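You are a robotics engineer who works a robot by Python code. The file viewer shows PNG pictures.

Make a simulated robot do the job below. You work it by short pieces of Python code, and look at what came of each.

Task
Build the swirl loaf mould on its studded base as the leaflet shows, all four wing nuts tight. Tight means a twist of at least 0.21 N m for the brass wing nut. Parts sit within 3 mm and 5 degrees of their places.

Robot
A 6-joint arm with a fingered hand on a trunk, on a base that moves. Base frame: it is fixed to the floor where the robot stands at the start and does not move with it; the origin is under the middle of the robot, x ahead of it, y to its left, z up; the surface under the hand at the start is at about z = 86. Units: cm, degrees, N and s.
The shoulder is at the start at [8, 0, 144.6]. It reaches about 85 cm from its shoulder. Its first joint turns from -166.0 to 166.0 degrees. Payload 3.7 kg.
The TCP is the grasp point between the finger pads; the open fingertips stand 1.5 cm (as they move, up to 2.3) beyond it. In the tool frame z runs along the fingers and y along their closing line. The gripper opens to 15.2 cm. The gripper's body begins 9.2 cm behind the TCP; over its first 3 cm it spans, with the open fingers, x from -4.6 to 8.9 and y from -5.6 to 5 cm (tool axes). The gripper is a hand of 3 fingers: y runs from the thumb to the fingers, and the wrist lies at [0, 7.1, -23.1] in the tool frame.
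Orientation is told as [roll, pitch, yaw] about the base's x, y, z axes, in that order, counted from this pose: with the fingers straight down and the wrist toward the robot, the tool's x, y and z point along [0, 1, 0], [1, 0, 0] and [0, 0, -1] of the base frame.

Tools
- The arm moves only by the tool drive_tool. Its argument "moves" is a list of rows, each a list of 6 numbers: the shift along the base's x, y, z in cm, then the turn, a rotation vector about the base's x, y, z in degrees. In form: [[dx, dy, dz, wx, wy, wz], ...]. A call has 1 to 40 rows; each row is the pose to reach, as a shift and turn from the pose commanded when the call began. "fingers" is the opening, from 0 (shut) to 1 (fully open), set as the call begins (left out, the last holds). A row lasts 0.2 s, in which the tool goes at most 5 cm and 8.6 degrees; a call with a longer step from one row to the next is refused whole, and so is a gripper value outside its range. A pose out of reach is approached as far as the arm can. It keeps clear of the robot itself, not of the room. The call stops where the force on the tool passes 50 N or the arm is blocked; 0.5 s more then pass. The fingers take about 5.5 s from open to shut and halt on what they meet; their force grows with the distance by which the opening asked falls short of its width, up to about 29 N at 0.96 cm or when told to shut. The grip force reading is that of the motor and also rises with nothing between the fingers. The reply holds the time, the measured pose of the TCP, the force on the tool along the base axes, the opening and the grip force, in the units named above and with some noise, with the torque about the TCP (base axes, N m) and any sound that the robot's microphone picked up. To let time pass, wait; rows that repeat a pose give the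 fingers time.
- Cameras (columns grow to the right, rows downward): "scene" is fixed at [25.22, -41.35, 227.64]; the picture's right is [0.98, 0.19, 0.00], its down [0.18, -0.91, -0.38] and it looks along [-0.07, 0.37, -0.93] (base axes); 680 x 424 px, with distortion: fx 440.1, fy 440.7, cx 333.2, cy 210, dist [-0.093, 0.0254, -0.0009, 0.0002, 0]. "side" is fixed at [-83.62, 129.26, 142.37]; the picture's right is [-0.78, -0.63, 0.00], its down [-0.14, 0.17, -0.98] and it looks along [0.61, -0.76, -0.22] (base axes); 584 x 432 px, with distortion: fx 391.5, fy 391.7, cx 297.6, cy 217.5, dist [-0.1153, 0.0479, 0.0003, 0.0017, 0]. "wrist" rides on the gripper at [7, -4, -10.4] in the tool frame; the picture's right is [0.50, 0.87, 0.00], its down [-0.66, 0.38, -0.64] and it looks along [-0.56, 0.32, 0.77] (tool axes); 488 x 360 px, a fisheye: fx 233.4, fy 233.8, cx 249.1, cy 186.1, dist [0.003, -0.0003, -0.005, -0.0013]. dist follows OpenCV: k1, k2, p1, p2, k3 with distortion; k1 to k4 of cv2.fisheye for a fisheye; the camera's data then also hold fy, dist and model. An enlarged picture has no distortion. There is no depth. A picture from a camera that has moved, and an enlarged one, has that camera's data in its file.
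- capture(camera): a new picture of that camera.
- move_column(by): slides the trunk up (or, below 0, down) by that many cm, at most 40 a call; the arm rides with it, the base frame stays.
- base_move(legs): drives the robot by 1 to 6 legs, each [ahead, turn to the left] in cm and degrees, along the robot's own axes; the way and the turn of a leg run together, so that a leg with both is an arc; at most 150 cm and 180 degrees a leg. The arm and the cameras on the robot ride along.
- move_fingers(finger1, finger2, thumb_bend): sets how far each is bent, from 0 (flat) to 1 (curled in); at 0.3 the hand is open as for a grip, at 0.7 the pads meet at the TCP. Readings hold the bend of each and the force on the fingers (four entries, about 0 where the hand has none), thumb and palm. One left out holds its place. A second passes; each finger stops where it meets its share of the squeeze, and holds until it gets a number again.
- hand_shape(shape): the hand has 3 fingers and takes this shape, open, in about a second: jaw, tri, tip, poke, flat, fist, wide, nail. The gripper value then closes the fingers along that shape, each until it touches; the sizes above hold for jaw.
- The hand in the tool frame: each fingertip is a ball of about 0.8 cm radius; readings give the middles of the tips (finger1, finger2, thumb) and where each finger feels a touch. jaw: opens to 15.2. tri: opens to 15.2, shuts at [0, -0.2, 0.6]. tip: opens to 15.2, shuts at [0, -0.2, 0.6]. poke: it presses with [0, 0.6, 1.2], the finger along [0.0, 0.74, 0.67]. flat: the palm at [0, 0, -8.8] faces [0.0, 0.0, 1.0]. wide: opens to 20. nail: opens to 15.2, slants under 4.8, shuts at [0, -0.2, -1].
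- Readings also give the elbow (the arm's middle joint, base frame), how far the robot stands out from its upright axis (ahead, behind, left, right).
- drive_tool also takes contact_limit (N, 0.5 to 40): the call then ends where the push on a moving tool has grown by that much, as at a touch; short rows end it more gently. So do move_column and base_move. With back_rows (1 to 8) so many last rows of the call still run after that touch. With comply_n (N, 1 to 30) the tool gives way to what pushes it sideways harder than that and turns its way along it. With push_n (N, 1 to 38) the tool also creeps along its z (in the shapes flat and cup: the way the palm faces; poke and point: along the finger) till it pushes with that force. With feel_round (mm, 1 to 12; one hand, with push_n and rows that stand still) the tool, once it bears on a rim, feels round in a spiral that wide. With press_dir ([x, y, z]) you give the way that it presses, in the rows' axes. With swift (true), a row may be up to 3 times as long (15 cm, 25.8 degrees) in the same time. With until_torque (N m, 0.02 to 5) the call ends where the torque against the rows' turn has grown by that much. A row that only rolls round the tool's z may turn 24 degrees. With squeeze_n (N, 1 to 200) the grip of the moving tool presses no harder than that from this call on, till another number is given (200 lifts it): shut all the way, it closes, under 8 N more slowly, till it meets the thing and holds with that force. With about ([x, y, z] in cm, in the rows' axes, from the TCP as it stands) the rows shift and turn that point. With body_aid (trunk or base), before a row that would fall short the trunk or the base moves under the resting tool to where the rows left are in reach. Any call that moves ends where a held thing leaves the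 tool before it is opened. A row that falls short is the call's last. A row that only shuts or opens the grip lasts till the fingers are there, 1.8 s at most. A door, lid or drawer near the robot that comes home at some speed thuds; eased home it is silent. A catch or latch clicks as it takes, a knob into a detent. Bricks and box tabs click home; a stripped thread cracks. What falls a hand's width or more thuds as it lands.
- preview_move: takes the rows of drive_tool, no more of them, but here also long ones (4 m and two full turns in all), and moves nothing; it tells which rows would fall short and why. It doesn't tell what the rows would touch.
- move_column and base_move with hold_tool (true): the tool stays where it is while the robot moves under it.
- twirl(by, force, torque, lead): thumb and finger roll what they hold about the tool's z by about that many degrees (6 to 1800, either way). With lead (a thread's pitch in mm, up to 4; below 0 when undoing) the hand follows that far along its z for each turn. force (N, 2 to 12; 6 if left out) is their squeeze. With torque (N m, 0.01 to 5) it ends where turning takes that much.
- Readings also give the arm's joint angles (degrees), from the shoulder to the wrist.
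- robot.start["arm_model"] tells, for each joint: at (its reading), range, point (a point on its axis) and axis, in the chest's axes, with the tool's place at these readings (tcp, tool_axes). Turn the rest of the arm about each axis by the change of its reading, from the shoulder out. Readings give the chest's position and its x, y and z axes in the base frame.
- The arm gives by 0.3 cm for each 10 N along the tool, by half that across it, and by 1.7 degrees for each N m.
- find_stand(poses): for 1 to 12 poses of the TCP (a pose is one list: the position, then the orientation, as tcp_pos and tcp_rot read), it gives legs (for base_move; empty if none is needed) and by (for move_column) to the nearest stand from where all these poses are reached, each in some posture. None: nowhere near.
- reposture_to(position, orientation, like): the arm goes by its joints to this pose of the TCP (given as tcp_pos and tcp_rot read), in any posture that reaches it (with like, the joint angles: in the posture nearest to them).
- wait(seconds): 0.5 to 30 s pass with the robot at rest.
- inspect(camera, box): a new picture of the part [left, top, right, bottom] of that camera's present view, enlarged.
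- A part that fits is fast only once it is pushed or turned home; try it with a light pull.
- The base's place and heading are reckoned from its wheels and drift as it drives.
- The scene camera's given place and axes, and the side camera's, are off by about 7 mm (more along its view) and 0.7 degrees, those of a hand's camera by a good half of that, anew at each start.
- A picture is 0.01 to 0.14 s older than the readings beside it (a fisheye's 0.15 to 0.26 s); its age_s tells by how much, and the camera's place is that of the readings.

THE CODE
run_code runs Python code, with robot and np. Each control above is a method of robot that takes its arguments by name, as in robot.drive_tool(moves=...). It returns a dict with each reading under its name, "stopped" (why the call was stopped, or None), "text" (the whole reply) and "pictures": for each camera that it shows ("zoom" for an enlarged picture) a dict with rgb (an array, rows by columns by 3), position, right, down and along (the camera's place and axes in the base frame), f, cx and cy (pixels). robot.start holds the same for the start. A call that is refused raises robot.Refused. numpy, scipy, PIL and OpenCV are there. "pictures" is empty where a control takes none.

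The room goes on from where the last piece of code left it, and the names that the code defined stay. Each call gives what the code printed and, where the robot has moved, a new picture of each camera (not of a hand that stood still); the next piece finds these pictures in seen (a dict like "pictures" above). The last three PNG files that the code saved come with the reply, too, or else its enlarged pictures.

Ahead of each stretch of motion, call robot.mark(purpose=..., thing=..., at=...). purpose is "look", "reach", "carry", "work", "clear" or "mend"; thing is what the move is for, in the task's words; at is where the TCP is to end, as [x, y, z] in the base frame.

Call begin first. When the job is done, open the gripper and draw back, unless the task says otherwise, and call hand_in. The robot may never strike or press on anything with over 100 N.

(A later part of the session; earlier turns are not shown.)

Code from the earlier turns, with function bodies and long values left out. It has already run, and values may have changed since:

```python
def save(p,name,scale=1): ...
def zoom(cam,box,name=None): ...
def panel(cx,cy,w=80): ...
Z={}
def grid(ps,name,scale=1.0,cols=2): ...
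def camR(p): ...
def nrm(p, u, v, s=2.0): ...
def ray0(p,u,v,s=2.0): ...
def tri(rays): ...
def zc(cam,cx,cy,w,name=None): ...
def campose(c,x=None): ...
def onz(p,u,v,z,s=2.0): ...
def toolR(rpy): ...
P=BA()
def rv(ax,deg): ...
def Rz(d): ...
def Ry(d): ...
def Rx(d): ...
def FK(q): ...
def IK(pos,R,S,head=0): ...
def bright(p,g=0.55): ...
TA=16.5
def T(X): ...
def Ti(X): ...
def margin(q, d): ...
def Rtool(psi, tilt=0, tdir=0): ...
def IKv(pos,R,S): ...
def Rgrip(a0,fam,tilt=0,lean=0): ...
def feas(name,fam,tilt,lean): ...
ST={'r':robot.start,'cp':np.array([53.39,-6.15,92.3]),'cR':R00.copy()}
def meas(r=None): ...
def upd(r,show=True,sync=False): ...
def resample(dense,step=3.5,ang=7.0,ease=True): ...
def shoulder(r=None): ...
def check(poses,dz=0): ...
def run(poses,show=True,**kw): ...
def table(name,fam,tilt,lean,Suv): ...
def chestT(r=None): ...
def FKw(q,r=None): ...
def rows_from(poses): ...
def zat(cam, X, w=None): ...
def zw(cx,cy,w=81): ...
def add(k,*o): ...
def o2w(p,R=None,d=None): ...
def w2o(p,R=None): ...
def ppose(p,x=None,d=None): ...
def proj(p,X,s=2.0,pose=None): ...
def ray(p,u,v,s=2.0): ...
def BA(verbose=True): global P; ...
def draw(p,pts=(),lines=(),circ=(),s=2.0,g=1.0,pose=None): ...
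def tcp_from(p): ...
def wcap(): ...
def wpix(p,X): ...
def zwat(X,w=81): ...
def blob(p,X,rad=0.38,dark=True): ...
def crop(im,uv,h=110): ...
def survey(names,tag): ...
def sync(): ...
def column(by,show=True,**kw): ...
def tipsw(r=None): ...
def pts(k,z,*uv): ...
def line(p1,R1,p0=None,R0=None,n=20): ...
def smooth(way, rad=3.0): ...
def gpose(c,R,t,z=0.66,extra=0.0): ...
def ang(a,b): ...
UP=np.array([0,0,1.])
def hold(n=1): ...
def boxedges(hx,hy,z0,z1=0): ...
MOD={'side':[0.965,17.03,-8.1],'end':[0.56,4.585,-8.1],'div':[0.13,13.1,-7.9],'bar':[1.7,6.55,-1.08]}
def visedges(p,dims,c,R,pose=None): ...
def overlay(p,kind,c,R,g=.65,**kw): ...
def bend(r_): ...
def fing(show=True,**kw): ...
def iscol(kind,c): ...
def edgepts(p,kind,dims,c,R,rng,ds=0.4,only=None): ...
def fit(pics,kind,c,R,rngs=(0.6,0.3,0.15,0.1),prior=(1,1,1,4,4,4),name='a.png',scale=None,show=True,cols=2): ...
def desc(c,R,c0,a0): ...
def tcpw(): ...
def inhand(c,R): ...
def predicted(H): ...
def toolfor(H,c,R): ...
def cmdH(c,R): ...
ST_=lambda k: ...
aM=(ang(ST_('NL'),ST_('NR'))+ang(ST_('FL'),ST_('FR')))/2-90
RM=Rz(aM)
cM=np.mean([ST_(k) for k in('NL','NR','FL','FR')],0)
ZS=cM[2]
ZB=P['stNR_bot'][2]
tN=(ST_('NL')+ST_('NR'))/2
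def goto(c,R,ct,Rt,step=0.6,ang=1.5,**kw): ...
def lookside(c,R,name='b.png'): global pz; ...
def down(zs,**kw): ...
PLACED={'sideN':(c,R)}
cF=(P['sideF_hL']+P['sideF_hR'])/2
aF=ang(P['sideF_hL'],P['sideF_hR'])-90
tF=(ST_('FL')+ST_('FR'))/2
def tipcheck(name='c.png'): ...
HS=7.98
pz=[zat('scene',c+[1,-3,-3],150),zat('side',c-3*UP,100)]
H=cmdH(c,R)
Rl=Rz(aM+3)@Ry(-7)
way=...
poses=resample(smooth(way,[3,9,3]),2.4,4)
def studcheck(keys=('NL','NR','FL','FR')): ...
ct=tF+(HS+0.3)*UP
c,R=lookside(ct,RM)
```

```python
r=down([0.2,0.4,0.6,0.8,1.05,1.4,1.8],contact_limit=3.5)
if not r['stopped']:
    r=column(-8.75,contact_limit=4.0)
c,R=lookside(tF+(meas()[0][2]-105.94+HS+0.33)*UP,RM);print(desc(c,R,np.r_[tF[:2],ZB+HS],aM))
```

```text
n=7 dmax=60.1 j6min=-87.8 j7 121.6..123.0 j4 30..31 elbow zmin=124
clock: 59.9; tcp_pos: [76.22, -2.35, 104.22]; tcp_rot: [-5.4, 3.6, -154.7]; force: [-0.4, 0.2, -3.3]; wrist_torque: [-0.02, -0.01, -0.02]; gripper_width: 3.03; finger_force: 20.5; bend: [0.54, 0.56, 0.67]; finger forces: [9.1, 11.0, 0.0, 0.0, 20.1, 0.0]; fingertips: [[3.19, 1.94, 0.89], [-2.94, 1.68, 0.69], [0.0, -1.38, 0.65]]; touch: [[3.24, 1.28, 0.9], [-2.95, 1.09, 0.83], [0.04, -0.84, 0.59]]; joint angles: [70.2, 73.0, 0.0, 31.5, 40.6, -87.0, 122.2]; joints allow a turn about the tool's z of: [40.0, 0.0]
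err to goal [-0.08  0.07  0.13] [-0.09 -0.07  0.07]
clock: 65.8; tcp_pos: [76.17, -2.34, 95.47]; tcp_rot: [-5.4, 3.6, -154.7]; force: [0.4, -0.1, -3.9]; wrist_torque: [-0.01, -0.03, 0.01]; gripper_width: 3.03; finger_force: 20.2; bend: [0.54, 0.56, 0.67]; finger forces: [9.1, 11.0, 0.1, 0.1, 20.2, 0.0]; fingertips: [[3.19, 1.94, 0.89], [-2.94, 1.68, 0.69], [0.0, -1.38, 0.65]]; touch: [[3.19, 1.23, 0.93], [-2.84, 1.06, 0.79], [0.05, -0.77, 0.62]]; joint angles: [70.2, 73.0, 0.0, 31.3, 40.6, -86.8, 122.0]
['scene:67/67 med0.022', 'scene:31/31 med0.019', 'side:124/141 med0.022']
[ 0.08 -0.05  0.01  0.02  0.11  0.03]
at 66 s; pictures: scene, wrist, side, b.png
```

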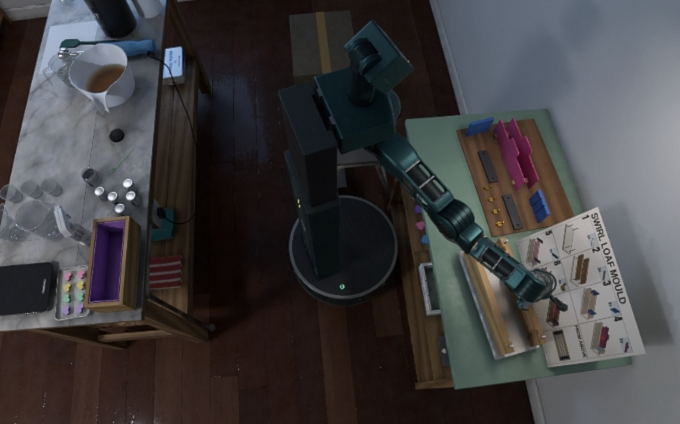

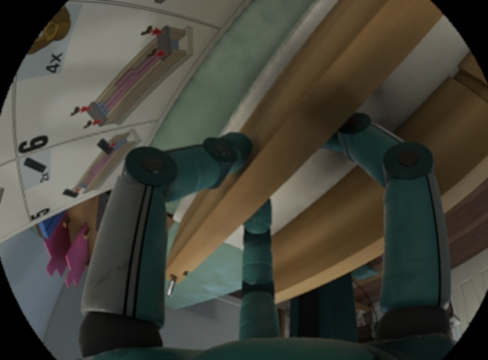

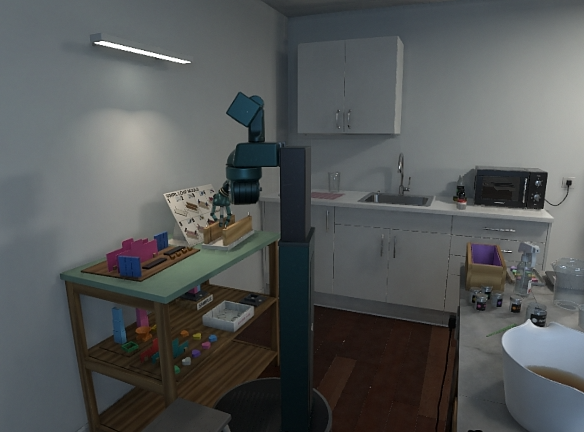

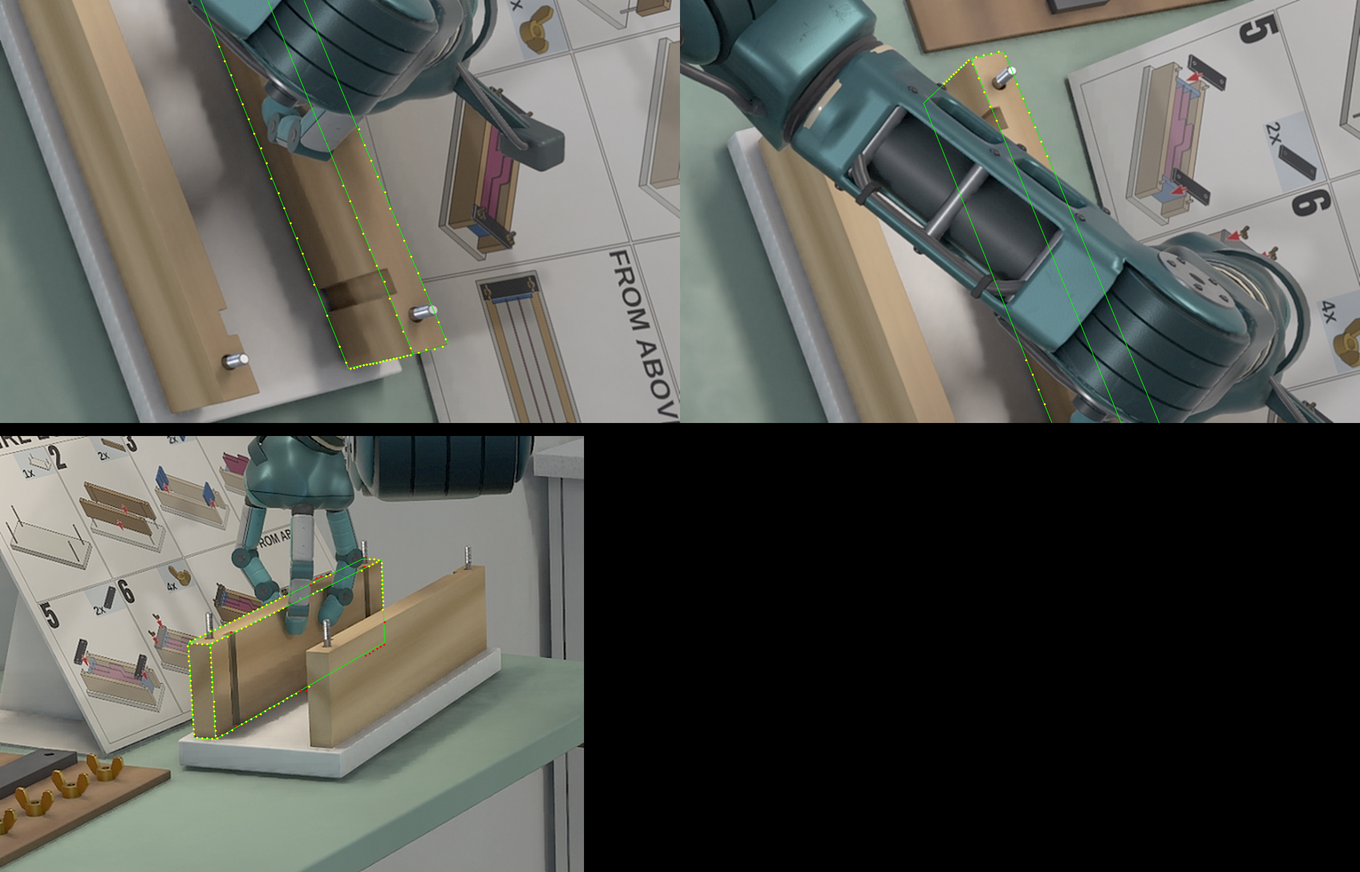

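```python
robot.mark(purpose='clear',thing='far side board',at=(ST['cp']+25*UP).tolist())
r=fing(finger1=bend(4.6),finger2=bend(4.6),thumb_bend=bend(2.8))
if max(r['finger forces'])<0.5:
    r=column(25)
    c,R=lookside(c,R);print(desc(c,R,np.r_[tF[:2],ZB+HS],aM));PLACED['sideF']=(c,R)
    c,R=lookside(*PLACED['sideN'],name=None);print(desc(c,R,np.r_[tN[:2],ZB+HS],aM));PLACED['sideN']=(c,R)
    studcheck()
    aE1=ang(P['end1_b'],P['end1_a'])+90;cE1=(P['end1_a']+P['end1_b'])/2-Rz(aE1)@[0.56,0,0]
    pz=[zat('scene',cE1-4*UP),zat('side',cE1-4*UP)]
    c,R=fit(pz,'end',cE1,Rz(aE1));print(desc(c,R,cE1,aE1))
    cE1=c;aE1=ang(R[:,0],0);print(T(cE1),aE1-TA)
```

```text
clock: 67.2; tcp_pos: [76.12, -2.32, 95.46]; tcp_rot: [-5.4, 3.6, -154.7]; force: [0.5, -0.1, -0.5]; mean force: [-0.07, -0.2, -0.74]; wrist_torque: [0.04, 0.0, 0.0]; gripper_width: 5.16; finger_force: 0.0; bend: [0.5, 0.5, 0.58]; finger forces: [0.0, 0.1, 0.0, 0.0, 0.0, 0.0]; fingertips: [[4.11, 2.33, 0.77], [-4.0, 2.3, 0.56], [0.02, -3.07, 0.58]]; joint angles: [70.2, 72.9, 0.0, 31.4, 40.6, -86.9, 122.0]
clock: 70.6; tcp_pos: [76.11, -2.4, 120.28]; tcp_rot: [-5.4, 3.6, -154.7]; force: [-0.3, -0.4, 0.8]; wrist_torque: [-0.03, -0.02, 0.02]; gripper_width: 5.16; finger_force: 0.0; bend: [0.5, 0.5, 0.58]; finger forces: [0.1, 0.0, 0.0, 0.1, 0.0, 0.1]; fingertips: [[4.11, 2.33, 0.77], [-4.0, 2.3, 0.56], [0.02, -3.07, 0.58]]; joint angles: [70.2, 73.1, 0.0, 31.0, 40.6, -86.8, 122.0]
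['scene:87/88 med0.008', 'scene:91/92 med0.010', 'side:151/168 med0.014']
[ 0.08 -0.04 -0.    0.01 -0.38  0.07]
['scene:88/88 med0.012', 'scene:91/91 med0.006', 'side:179/187 med0.013']
[ 0.04  0.   -0.    0.05 -0.26 -0.02]
NL [ 0.07  0.07 -0.01]; NR [-0.53  0.08 -0.01]; FL [0.04 0.04 0.01]; FR [-0.06  0.04 -0.  ]; 
['scene:109/113 med0.026', 'side:115/123 med0.019']
[ 0.02 -0.01  0.   -0.09  0.   -0.34]
[74.54 38.94 94.73] 101.1338475303331
at 71 s; pictures: scene, wrist, side, b.png, a.png
```

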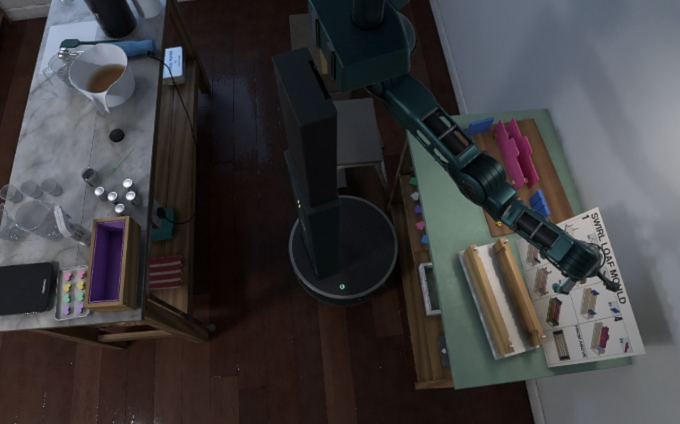

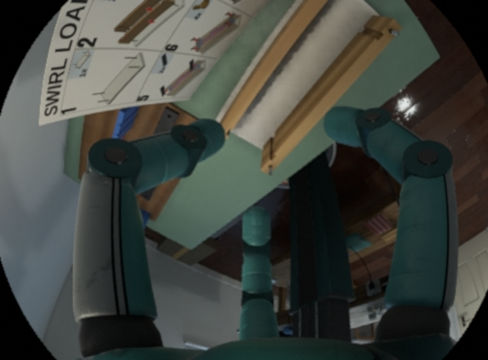

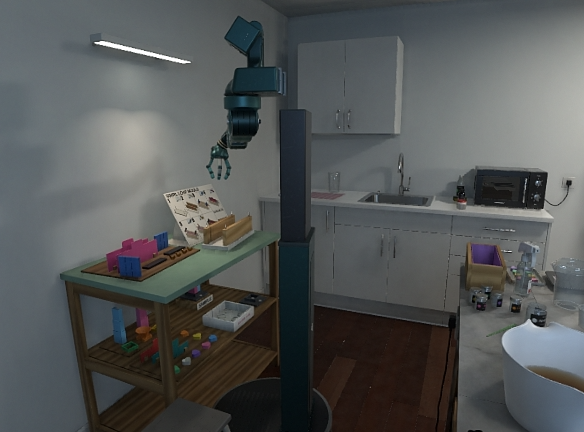

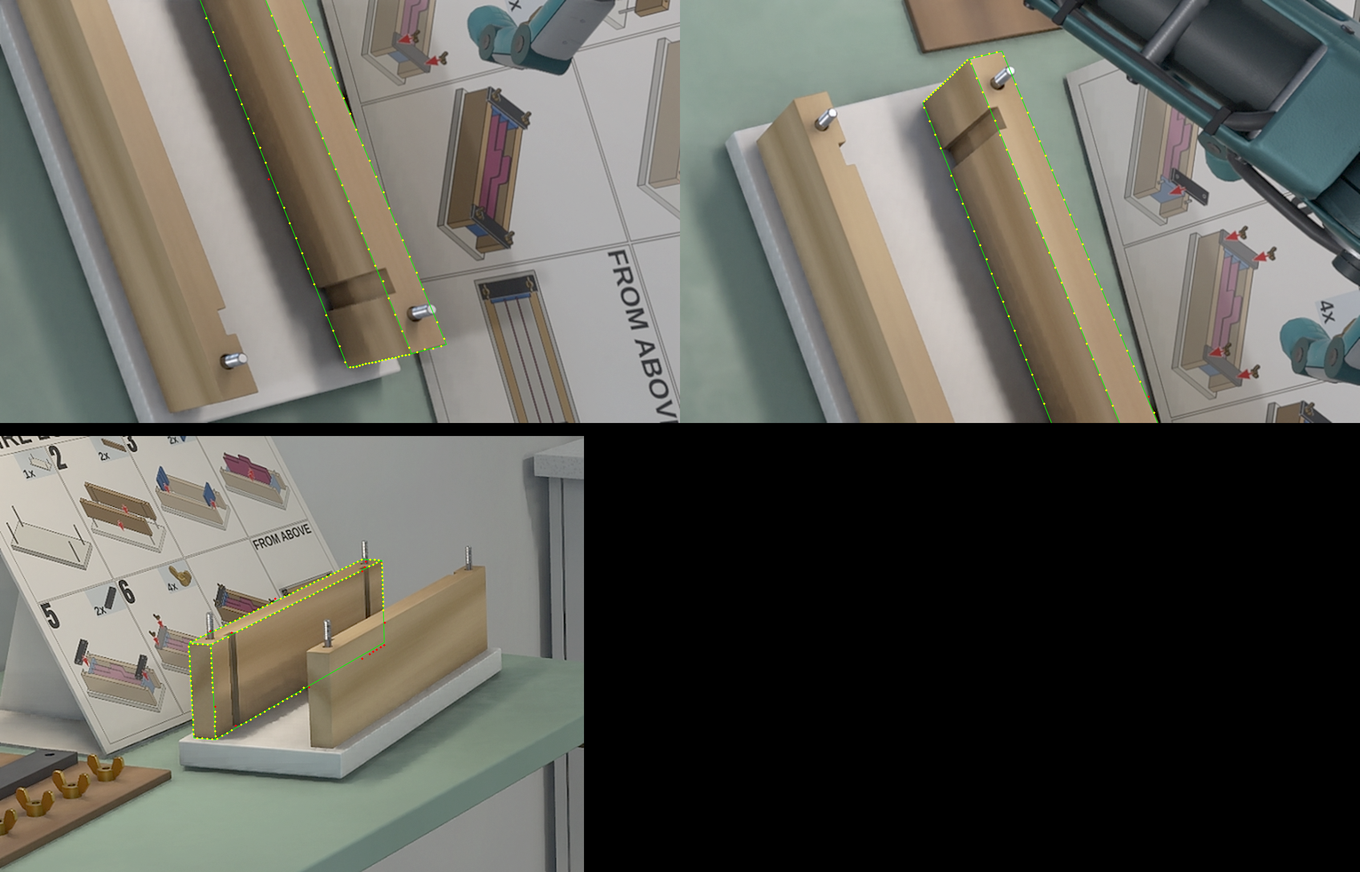

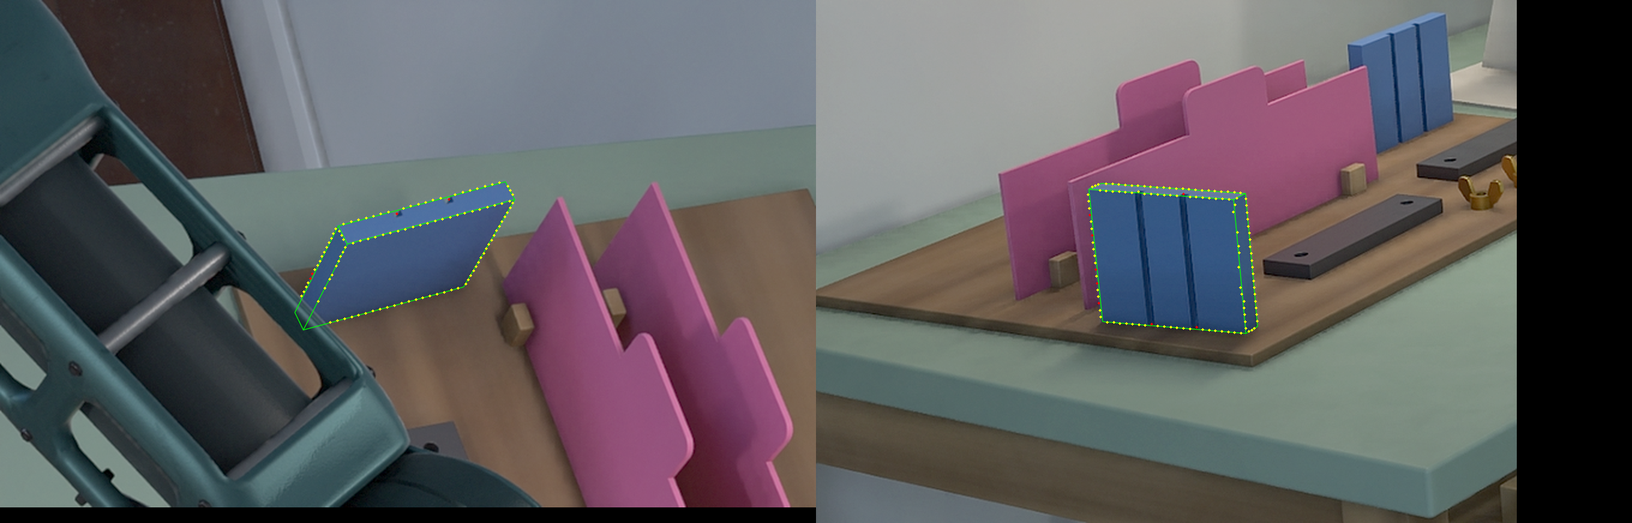

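```python
ZT=ZB+HS
gL=cM+RM@[0.05,13.38,0];gL[2]=ZT;gR=cM+RM@[0.07,-13.40,0];gR[2]=ZT
Z['gL']=zat('scene',gL);Z['gR']=zat('scene',gR)
def rect(c,R,hx,hy):
    q=[c+R@[a*hx,b*hy,0] for a,b in((1,1),(1,-1),(-1,-1),(-1,1))];return list(zip(q,q[1:]+q[:1]))
grid([crop(draw(Z[k],lines=rect(g_,RM,4.585,0.56),s=4,g=.8),proj(Z[k],g_,4),480)[220:740] for k,g_ in(('gL',gL),('gR',gR))],'a.png',1.3,1)
S0=o2w(shoulder()[0])
for lean in (-20,-10,0,10,20):
    R0=Rgrip(aE1,180,0,lean);R1=Rgrip(aM+270,180,0,lean)
    print(lean,[np.round(IKv(p,R_,S0)) for p,R_ in ((cE1-.6*UP,R0),(cE1+4*UP,R0),(cE1+10*UP,R0),(gL+10.5*UP,R1),(gL+8*UP,R1),(gL-.6*UP,R1))])
```

```text
-20 [array([33., 85.]), array([26., 91.]), array([16., 98.]), array([  19., -147.]), array([  22., -144.]), array([  19., -132.])]
-10 [array([26., 90.]), array([19., 96.]), array([ 10., 104.]), array([  20., -146.]), array([  24., -144.]), array([  34., -134.])]
0 [array([22., 93.]), array([ 15., 100.]), array([  6., 107.]), array([  22., -144.]), array([  26., -142.]), array([  37., -135.])]
10 [array([ 9., 93.]), array([ 13., 101.]), array([  4., 109.]), array([  25., -142.]), array([  30., -140.]), array([  37., -135.])]
20 [array([-10.,  89.]), array([ 0., 96.]), array([  5., 108.]), array([  31., -139.]), array([  34., -138.]), array([  37., -135.])]
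at 71 s; pictures: a.png
```

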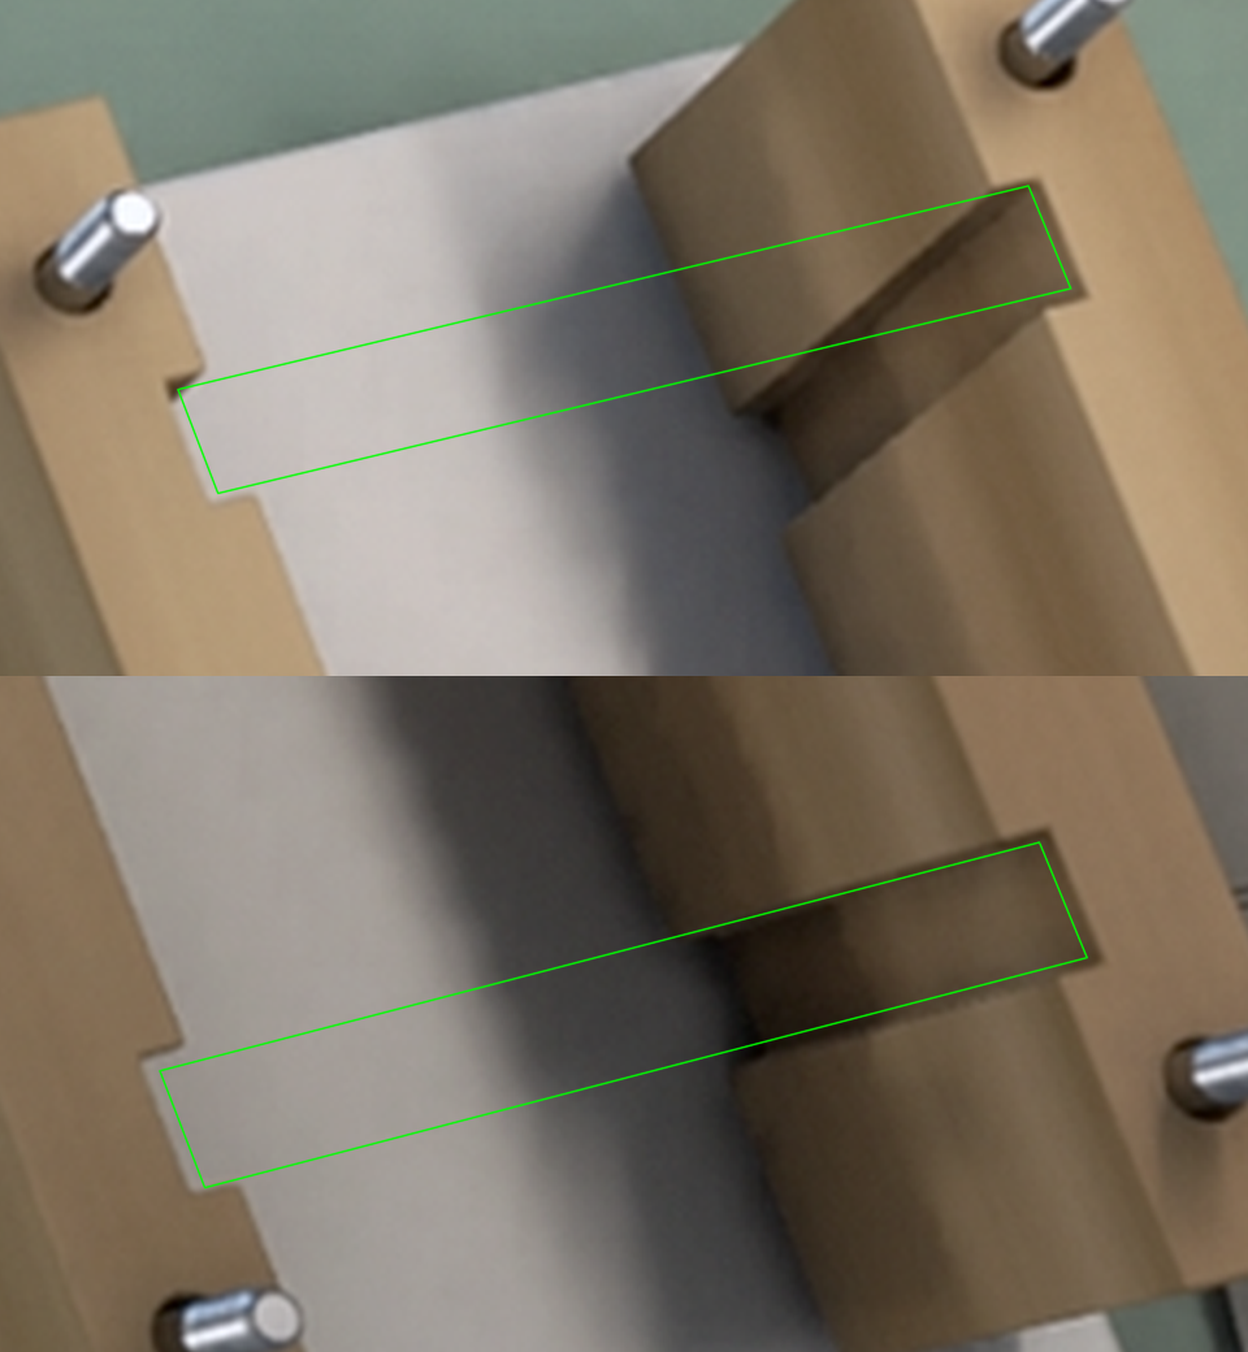

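```python
def qof(p,R):
    S,h=shoulder();return IK(p,R,S,h)[0]
def jsmooth(way,frac=0.5,n=30):
    # way: poses (p,R) or joint arrays; corners rounded in joint space
    Q=[qof(ST['cp'],ST['cR'])]+[w if isinstance(w,np.ndarray) else qof(*w) for w in way]
    out=[Q[0]];cur=Q[0]
    for i in range(1,len(Q)-1):
        la=np.linalg.norm(Q[i]-Q[i-1]);lb=np.linalg.norm(Q[i+1]-Q[i]);m=min(la,lb)*2
        a=Q[i]+(Q[i-1]-Q[i])*min(frac,m*frac/la);b=Q[i]+(Q[i+1]-Q[i])*min(frac,m*frac/lb)
        out+=[cur+(a-cur)*t for t in np.linspace(0,1,n)[1:]]
        out+=[(1-t)**2*a+2*t*(1-t)*Q[i]+t*t*b for t in np.linspace(0,1,n)[1:]];cur=b
    out+=[cur+(Q[-1]-cur)*t for t in np.linspace(0,1,n)[1:]]
    D=[FKw(q) for q in out];D[0]=(ST['cp'],ST['cR'])
    if not isinstance(way[-1],np.ndarray): D[-1]=(np.asarray(way[-1][0],float),way[-1][1])
    return D
def trace(poses,k=3):
    print(' '.join(f"({T(o2w(p))[0]:.0f},{T(o2w(p))[1]:.0f},{p[2]:.0f}|{np.degrees(np.arccos(np.clip(-R[2,2],-1,1))):.0f})" for p,R in poses[::k]+poses[-1:]))
def fval(r_): return (r_-0.8)/7.6
Rg=Rgrip(aE1,180,0,0)
g=w2o(cE1-1.25*UP-Rg@np.array([0,-0.3,0.66]),Rg)
pre=(g[0]+3.8*UP+g[1]@[0,0.35,0],g[1])
poses=resample(jsmooth([(pre[0]+3.5*UP,g[1]),pre]),4,7);assert check(poses);trace(poses)
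robot.mark(purpose='reach',thing='first end plate',at=g[0].tolist())
r=run(poses,fingers=fval(2.8),squeeze_n=14)
tipcheck()
pw=zw(258,150,190);save(overlay(pw,'end',cE1,Rz(aE1),circ=[(t,.8) for t in tipsw()]),'a.png',.8)
print([Rz(-aE1)@(t-cE1) for t in tipsw()])
```

```text
n=21 dmax=60.3 j6min=-103.3 j7 97.9..120.0 j4 28..76 elbow zmin=119
(74,-22,120|6) (80,-14,117|5) (84,-4,113|4) (85,7,110|3) (85,18,107|2) (81,28,104|1) (75,38,101|0) (75,38,98|0)
clock: 75.2; tcp_pos: [60.67, 57.27, 98.01]; tcp_rot: [0.1, 0.0, -63.1]; force: [-0.8, -1.0, 0.3]; wrist_torque: [0.01, 0.05, 0.0]; gripper_width: 4.07; finger_force: 0.1; bend: [0.59, 0.59, 0.59]; finger forces: [0.0, 0.0, 0.0, 0.0, 0.0, 0.0]; fingertips: [[2.38, 1.42, 0.52], [-2.59, 1.42, 0.64], [0.06, -2.79, 0.58]]; joint angles: [3.9, 29.8, 0.0, 73.4, 40.6, -99.6, 98.9]; joints allow a turn about the tool's z of: [70.0, -30.0]
err to goal [-0.1  -0.01  0.07] [ 0.05 -0.09 -0.39]
[array([-2.07, -2.03,  2.85]), array([-2.03,  2.94,  2.71]), array([2.16, 0.27, 2.78])]
at 75 s; pictures: scene, wrist, side, c.png, a.png
```

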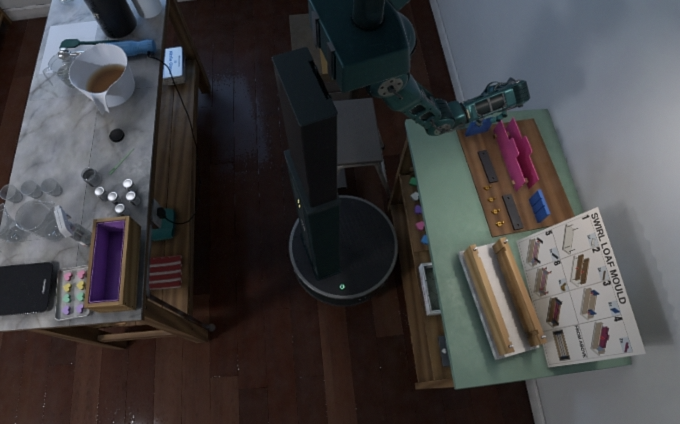

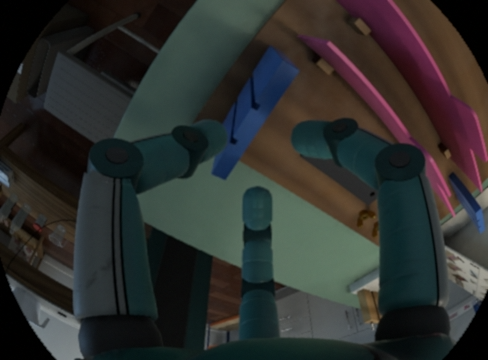

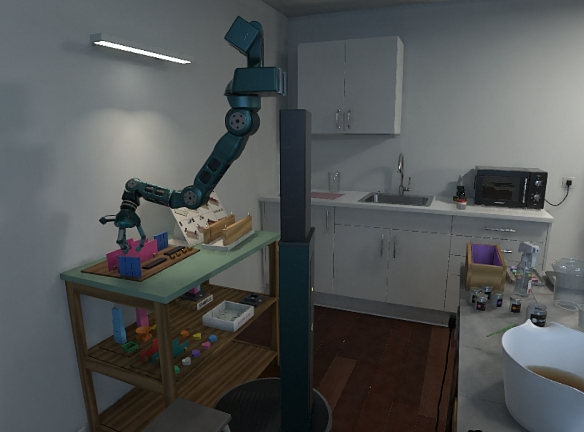

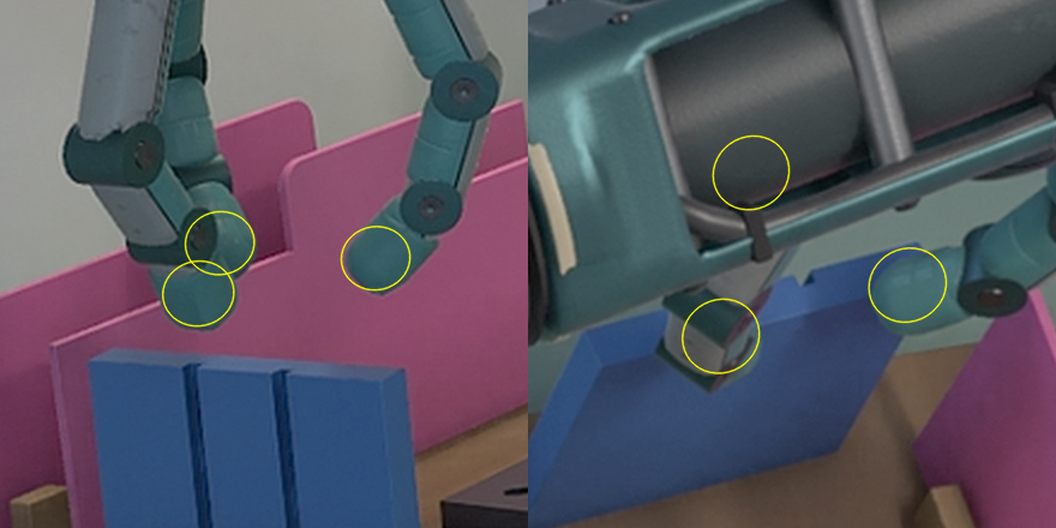

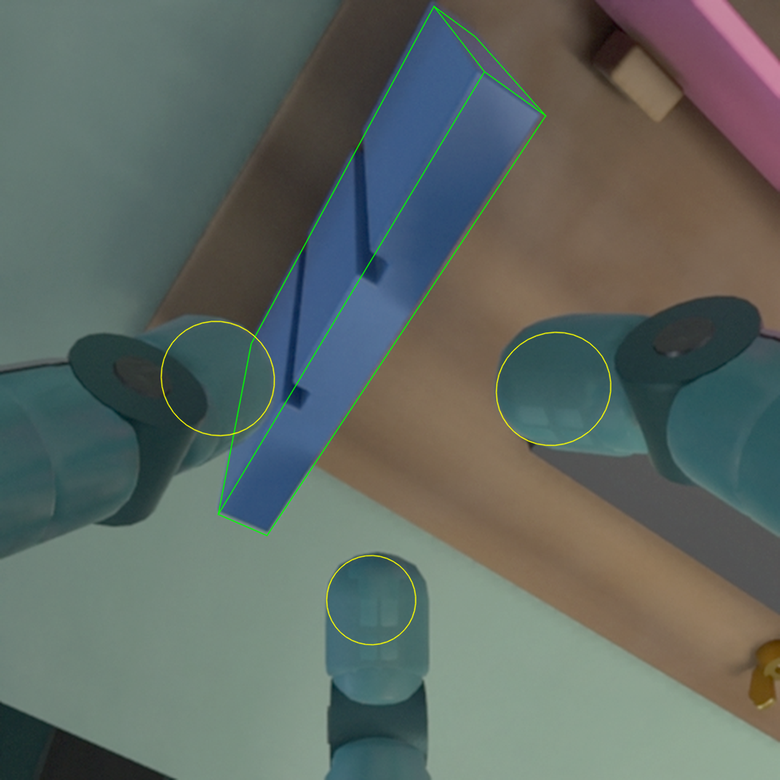

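```python
dl=Rz(aE1)@[0,-0.25,-0.1]
g=(g[0]+dl,g[1])
poses=resample(smooth([(g[0]+1.0*UP+g[1]@[0,0.3,0],g[1]),g],0.6),0.9,3);assert check(poses)
r=run(poses)
tp=[Rz(-aE1)@(t-cE1) for t in tipsw()];print(tp)
def lookend(c,R,name='a.png',rngs=(0.6,0.3,0.15,0.1),wrist=False):
    global pz
    pz=[zat('scene',c-4*R[:,2]),zat('side',c-4*R[:,2])]+([zwat(c-3*R[:,2],190)] if wrist else [])
    return fit(pz,'end',c,R,name=name,rngs=rngs)
if not r['stopped'] and tp[0][0]<-1.3 and tp[2][0]>1.4:
    r=fing(finger1=bend(1.6),finger2=bend(1.6),thumb_bend=0.78)
    c,R=lookend(cE1,Rz(aE1));print(desc(c,R,cE1,aE1))
```

```text
n=7 dmax=55.3 j6min=-98.8 j7 92.5..97.5 j4 63..71 elbow zmin=119
clock: 77.6; tcp_pos: [60.6, 57.65, 94.09]; tcp_rot: [0.1, 0.0, -63.1]; force: [0.1, -0.2, -0.6]; wrist_torque: [0.01, 0.01, 0.01]; gripper_width: 4.07; finger_force: 0.0; bend: [0.59, 0.59, 0.59]; finger forces: [0.0, 0.0, 0.0, 0.1, 0.0, 0.0]; fingertips: [[2.38, 1.42, 0.52], [-2.59, 1.42, 0.64], [0.06, -2.79, 0.58]]; joint angles: [3.6, 30.4, 0.0, 63.8, 40.0, -92.5, 93.3]; joints allow a turn about the tool's z of: [70.0, -60.0]
err to goal [-0.23 -0.06  0.05] [ 0.05 -0.09 -0.39]
[array([-1.69, -2.33, -1.03]), array([-1.66,  2.63, -1.16]), array([ 2.53, -0.04, -1.1 ])]
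clock: 78.9; tcp_pos: [60.6, 57.69, 94.14]; tcp_rot: [0.2, 0.0, -63.1]; force: [-0.7, 0.8, 1.3]; mean force: [0.25, 0.21, 0.32]; wrist_torque: [0.02, 0.04, -0.03]; gripper_width: 1.4; finger_force: 9.5; bend: [0.64, 0.63, 0.68]; finger forces: [5.0, 4.9, 0.0, 0.0, 10.2, 0.0]; fingertips: [[1.67, 0.98, 0.71], [-1.81, 0.92, 0.69], [-0.05, -1.46, 0.7]]; touch: [[1.74, 0.38, 0.74], [-1.75, 0.47, 0.77], [0.04, -0.84, 0.66]]; joint angles: [3.5, 30.4, 0.0, 63.9, 40.0, -92.5, 93.4]
['scene:94/101 med0.013', 'side:88/112 med0.016']
[-0.24  0.02  0.01 -0.02 -1.61 -0.2 ]
at 79 s; pictures: scene, wrist, side, a.png
```

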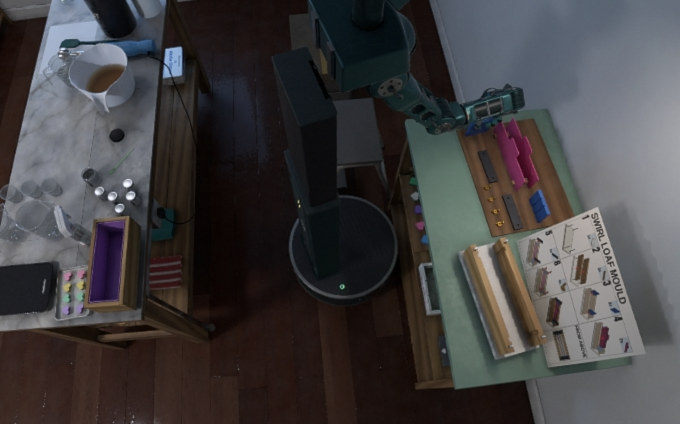

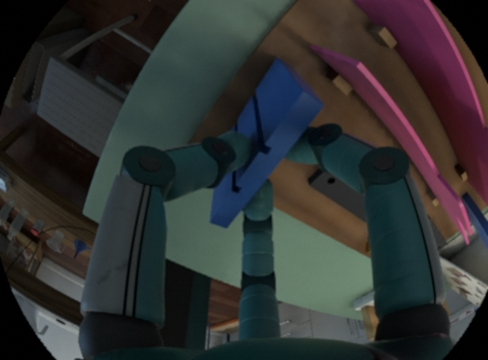

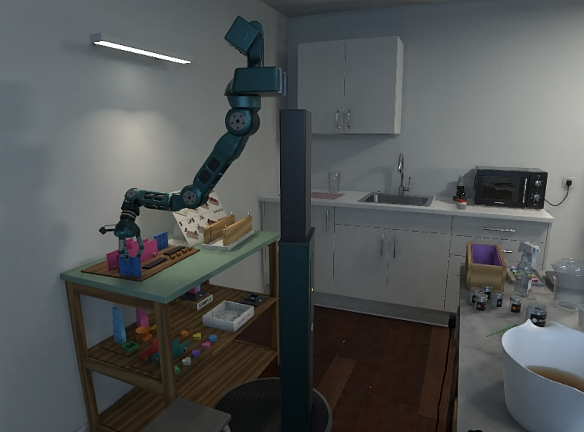

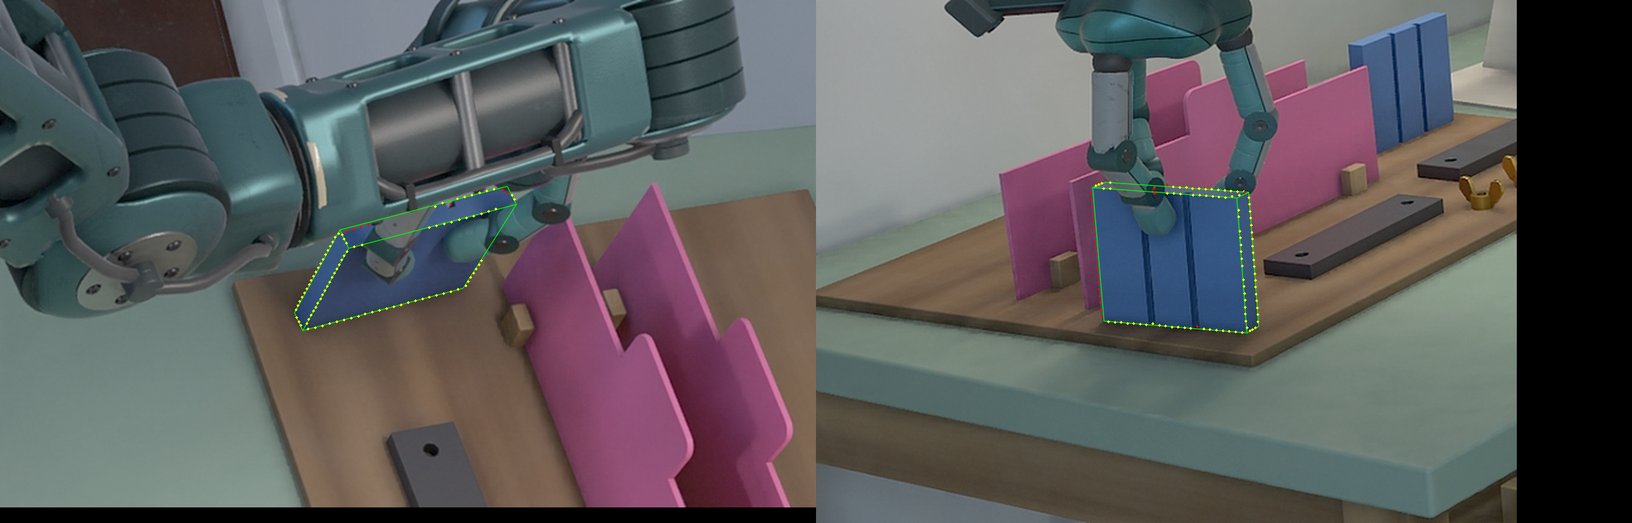

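```python
aE2=ang(P['end2_a'],P['end2_b'])+90;cE2=(P['end2_a']+P['end2_b'])/2-Rz(aE2)@[0.56,0,0]
cD1=(P['divN_L']+P['divN_R'])/2;aD1=ang(P['divN_L'],P['divN_R'])-90
cD2=(P['divF_L']+P['divF_R'])/2;aD2=ang(P['divF_L'],P['divF_R'])-90
def bx(c,R,hx,hy,z0,z1=0): return (np.asarray(c)+R@[0,0,(z0+z1)/2],R,np.array([hx,hy,(z1-z0)/2]))
OBST={'leaflet':(Ti([86.3,-26,99.6]),Rz(TA)@Ry(30.3),np.array([0.3,21,15.1])),'table':bx(Ti([76,-1,86.7]),Rz(TA),27,49,-4),
 'end2':bx(cE2,Rz(aE2),.56,4.6,-8),'d1':bx(cD1,Rz(aD1),.15,13.1,-8),'d1t':bx(cD1,Rz(aD1),.15,3.7,0,2.9),'d2':bx(cD2,Rz(aD2),.15,13.1,-8),'d2t':bx(cD2,Rz(aD2),.15,3.7,0,2.9),
 'sN':bx(*PLACED['sideN'],1,17,-8),'sF':bx(*PLACED['sideF'],1,17,-8),'wall':bx(Ti([116,0,200]),Rz(TA),10,200,-200)}
for k in('NL','NR','FL','FR'): OBST[k]=bx(ST_(k),RM,.3,.3,-3)
def handpts(rs=(2,2,2)):
    out=[]
    for a,r_ in zip((30,150,270),rs):
        e=np.array([np.cos(np.radians(a)),np.sin(np.radians(a)),0])
        ch=[(r_,.66),(r_+1.5,-.7),(r_+2.5,-4.0),(3.75,-8.9)]
        for (r0,z0),(r1,z1) in zip(ch[:-1],ch[1:]):
            out+=[np.r_[e*(r0+(r1-r0)*t)+[0,0,z0+(z1-z0)*t],0.88] for t in (0,.33,.66)]
    return np.array(out+[[0,0,-12,5],[7,-4,-10.9,2],[0,3.5,-18.5,4],[0,7.1,-23.1,5]])
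def clearance(poses,H=None,kind=None,rs=(2,2,2),skip=()):
    hp=handpts(rs);best={}
    if H is not None:
        hx,hy,z0=MOD[kind];q=np.array([[x,y,z] for x in(-hx,hx) for y in np.linspace(-hy,hy,int(2*hy)+2) for z in np.linspace(z0,0,5)])
        hp=np.vstack([hp,np.c_[H[0]+q@H[1].T,np.zeros(len(q))]])
    for i,(p,R) in enumerate(poses):
        p,R=o2w(p,R);X=p+hp[:,:3]@R.T
        for k,(c,Rb,h) in OBST.items():
            if k in skip: continue
            d=(np.linalg.norm(np.maximum(abs((X-c)@Rb)-h,0),axis=1)-hp[:,3]).min()
            if d<best.get(k,(5,))[0]: best[k]=(round(float(d),2),i)
    print('clearance',best)
H=cmdH(c,R);RL=Rz(aM+270)
cp,cR=ST['cp'],ST['cR']
qa=qof(cp+12.5*UP,cR);gb=toolfor(H,gL+(HS+5)*UP,RL);qb=qof(*gb)
qm=(qa+qb)/2;qm[5]=-124
print(qa,qb)
D=jsmooth([(cp+4*UP,cR),(cp+8*UP,cR),qa,qm,qb,toolfor(H,gL+(HS+2.5)*UP,RL)])
poses=resample(D,3.5,8.2);print(check(poses));trace(poses,2);clearance(poses,H,'end')
```

```text
[   3.73   34.41    0.     83.7    43.49 -110.92  109.21] [  53.39   30.21    0.     97.3   -25.57  -96.93 -146.49]
n=31 dmax=54.7 j6min=-119.6 j7 -145.4..106.8 j4 65..97 elbow zmin=118
False
(75,39,95|0) (75,39,101|0) (77,37,106|5) (80,33,107|17) (83,28,107|27) (85,25,108|35) (86,21,109|41) (86,18,110|45) (85,15,110|47) (84,12,110|46) (81,9,110|42) (79,5,109|36) (75,-0,109|27) (71,-5,108|16) (66,-10,109|3) (65,-11,106|2) (65,-11,106|2)
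clearance {'table': (1.41, 0), 'd1': (2.19, 0), 'd1t': (1.51, 8), 'd2t': (3.36, 9), 'sF': (2.5, 30), 'FL': (1.11, 30), 'sN': (2.49, 30), 'NL': (1.13, 30)}
at 79 s; pictures: none, as the robot has not moved
```

```python
qa=qof(cp+13.5*UP,cR);qm=(qa+qb)/2;qm[5]=-115;qm[1]+=6;qm[3]-=14
D=jsmooth([(cp+4*UP,cR),(cp+9*UP,cR),qa,qm,qb,toolfor(H,gL+(HS+2.5)*UP,RL)])
poses=resample(D,3.2,8.0);ok=check(poses);trace(poses,2);clearance(poses,H,'end')
t=robot.preview_move(moves=rows_from(poses))['text'];print(t)
if ok and t.startswith('every'):
    robot.mark(purpose='carry',thing='first end plate',at=toolfor(H,gL,RL)[0].tolist())
    r=run(poses)
    c,R=lookend(*predicted(H),wrist=False);print(desc(c,R,gL+HS*UP,aM+270))
```

```text
n=33 dmax=54.8 j6min=-113.8 j7 -145.3..107.7 j4 65..97 elbow zmin=118
(75,39,95|0) (75,39,101|0) (75,38,107|1) (80,34,107|13) (84,30,108|24) (87,26,108|33) (88,22,109|40) (89,19,109|45) (89,16,110|48) (88,13,110|48) (86,10,110|46) (83,6,109|41) (80,2,109|34) (75,-2,108|24) (71,-6,108|14) (66,-10,108|3) (65,-11,106|2) (65,-11,106|2)
clearance {'table': (1.29, 0), 'd1': (2.18, 1), 'd1t': (1.76, 8), 'd2t': (2.63, 10), 'sF': (2.5, 32), 'FL': (1.11, 32), 'sN': (2.49, 32), 'NL': (1.13, 32)}
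every row is in reach
fingertips at the last pose, as now bent (base frame): [[63.0, 7.9, 105.6], [66.2, 9.3, 105.6], [65.6, 6.4, 105.6]]
clock: 86.0; tcp_pos: [64.92, 7.7, 106.45]; tcp_rot: [0.2, -1.7, 113.9]; force: [-0.2, -0.4, -0.2]; wrist_torque: [-0.01, -0.01, 0.01]; gripper_width: 1.41; finger_force: 9.7; bend: [0.64, 0.64, 0.68]; finger forces: [5.1, 4.7, 0.1, 0.0, 9.7, 0.1]; fingertips: [[1.67, 0.98, 0.71], [-1.67, 0.99, 0.76], [-0.05, -1.46, 0.7]]; touch: [[1.64, 0.37, 0.72], [-1.7, 0.36, 0.75], [-0.04, -0.77, 0.69]]; joint angles: [53.5, 28.2, 0.0, 95.5, -25.6, -93.8, -144.8]; joints allow a turn about the tool's z of: [50.0, -30.0]
err to goal [-0.22  0.05  0.24] [-0.01  0.24 -0.43]
['scene:38/40 med0.009', 'side:88/93 med0.015']
[ 0.1  -0.77  2.5  -0.26  2.26  0.74]
at 86 s; pictures: scene, wrist, side, a.png
```

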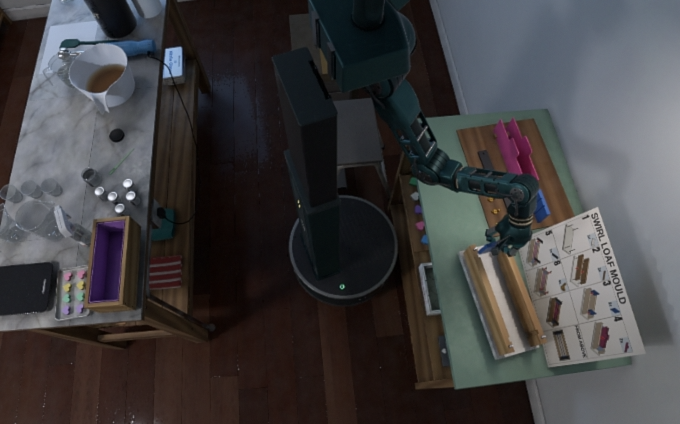

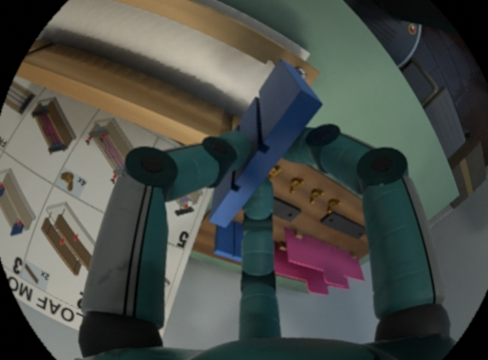

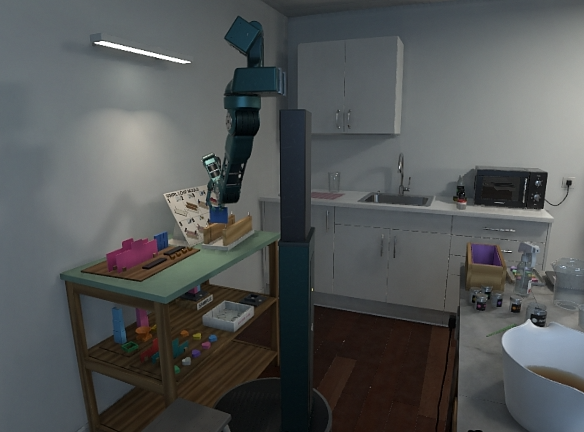

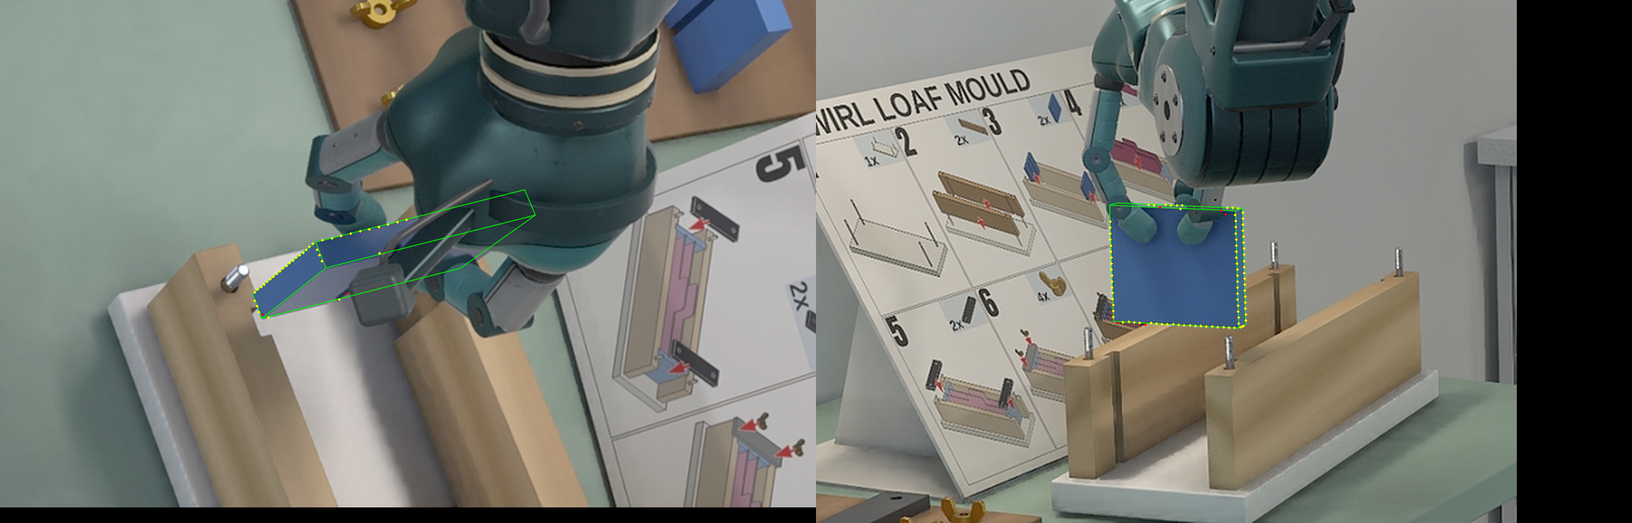

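```python
def iscol(kind,c):
    r_,g_,b_=c[...,0]+1.,c[...,1]+1.,c[...,2]+1.
    if kind=='side': return (r_>1.05*g_)&(g_>1.12*b_)
    if kind=='end': return (b_>1.22*r_)&(b_>1.2*g_)
    if kind=='div': return (r_>1.4*g_)&(b_>1.08*g_)
    if kind=='bar': return (abs(r_/g_-1)<0.17)&(abs(b_/g_-1.05)<0.22)&(g_<100)
c,R=lookend(c,R,name=None);print(desc(c,R,gL+HS*UP,aM+270))
ct=gL+(HS+0.45)*UP
r=goto(c,R,ct,RL,step=0.7)
c,R=lookend(ct,RL,name=None);print(desc(c,R,gL+HS*UP,aM+270))
def closeups(pz,kind,c,R,X,lines=(),name='a.png',h=380):
    grid([crop(draw(p,lines=[(a,b) for i,a,b in visedges(p,MOD[kind],c,R)]+list(lines),s=4,g=.7),proj(p,X,4),h) for p in pz],name,1,len(pz))
closeups(pz,'end',c,R,c-6*UP)
print([Rz(-aM-270)@(c+R@[0,s_*4.585,-HS]-gL)-[0,s_*4.585,0] for s_ in(1,-1)])
```

```text
['scene:65/71 med0.020', 'side:92/99 med0.013']
[ 0.12 -0.79  2.52 -0.26  2.32  0.92]
n=6 dmax=47.1 j6min=-92.5 j7 -144.2..-140.6 j4 93..95 elbow zmin=117
clock: 87.7; tcp_pos: [65.69, 7.99, 104.25]; tcp_rot: [-0.4, 0.3, 113.5]; force: [0.3, 0.7, -1.1]; wrist_torque: [0.01, 0.05, 0.0]; gripper_width: 1.41; finger_force: 9.4; bend: [0.64, 0.64, 0.68]; finger forces: [4.9, 4.9, 0.1, 0.1, 9.8, 0.0]; fingertips: [[1.67, 0.98, 0.71], [-1.67, 0.99, 0.76], [-0.05, -1.46, 0.7]]; touch: [[1.63, 0.36, 0.64], [-1.63, 0.43, 0.72], [0.02, -0.78, 0.71]]; joint angles: [51.9, 26.4, 0.0, 93.2, -27.6, -89.1, -141.1]; joints allow a turn about the tool's z of: [50.0, -30.0]
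err to goal [-0.14 -0.07  0.11] [0.41 0.07 0.07]
['scene:63/69 med0.024', 'side:89/92 med0.018']
[ 0.04  0.04  0.43  0.31 -0.02  0.07]
[array([0.03, 0.09, 0.46]), array([0.05, 0.09, 0.41])]
at 88 s; pictures: scene, wrist, side, a.png
```

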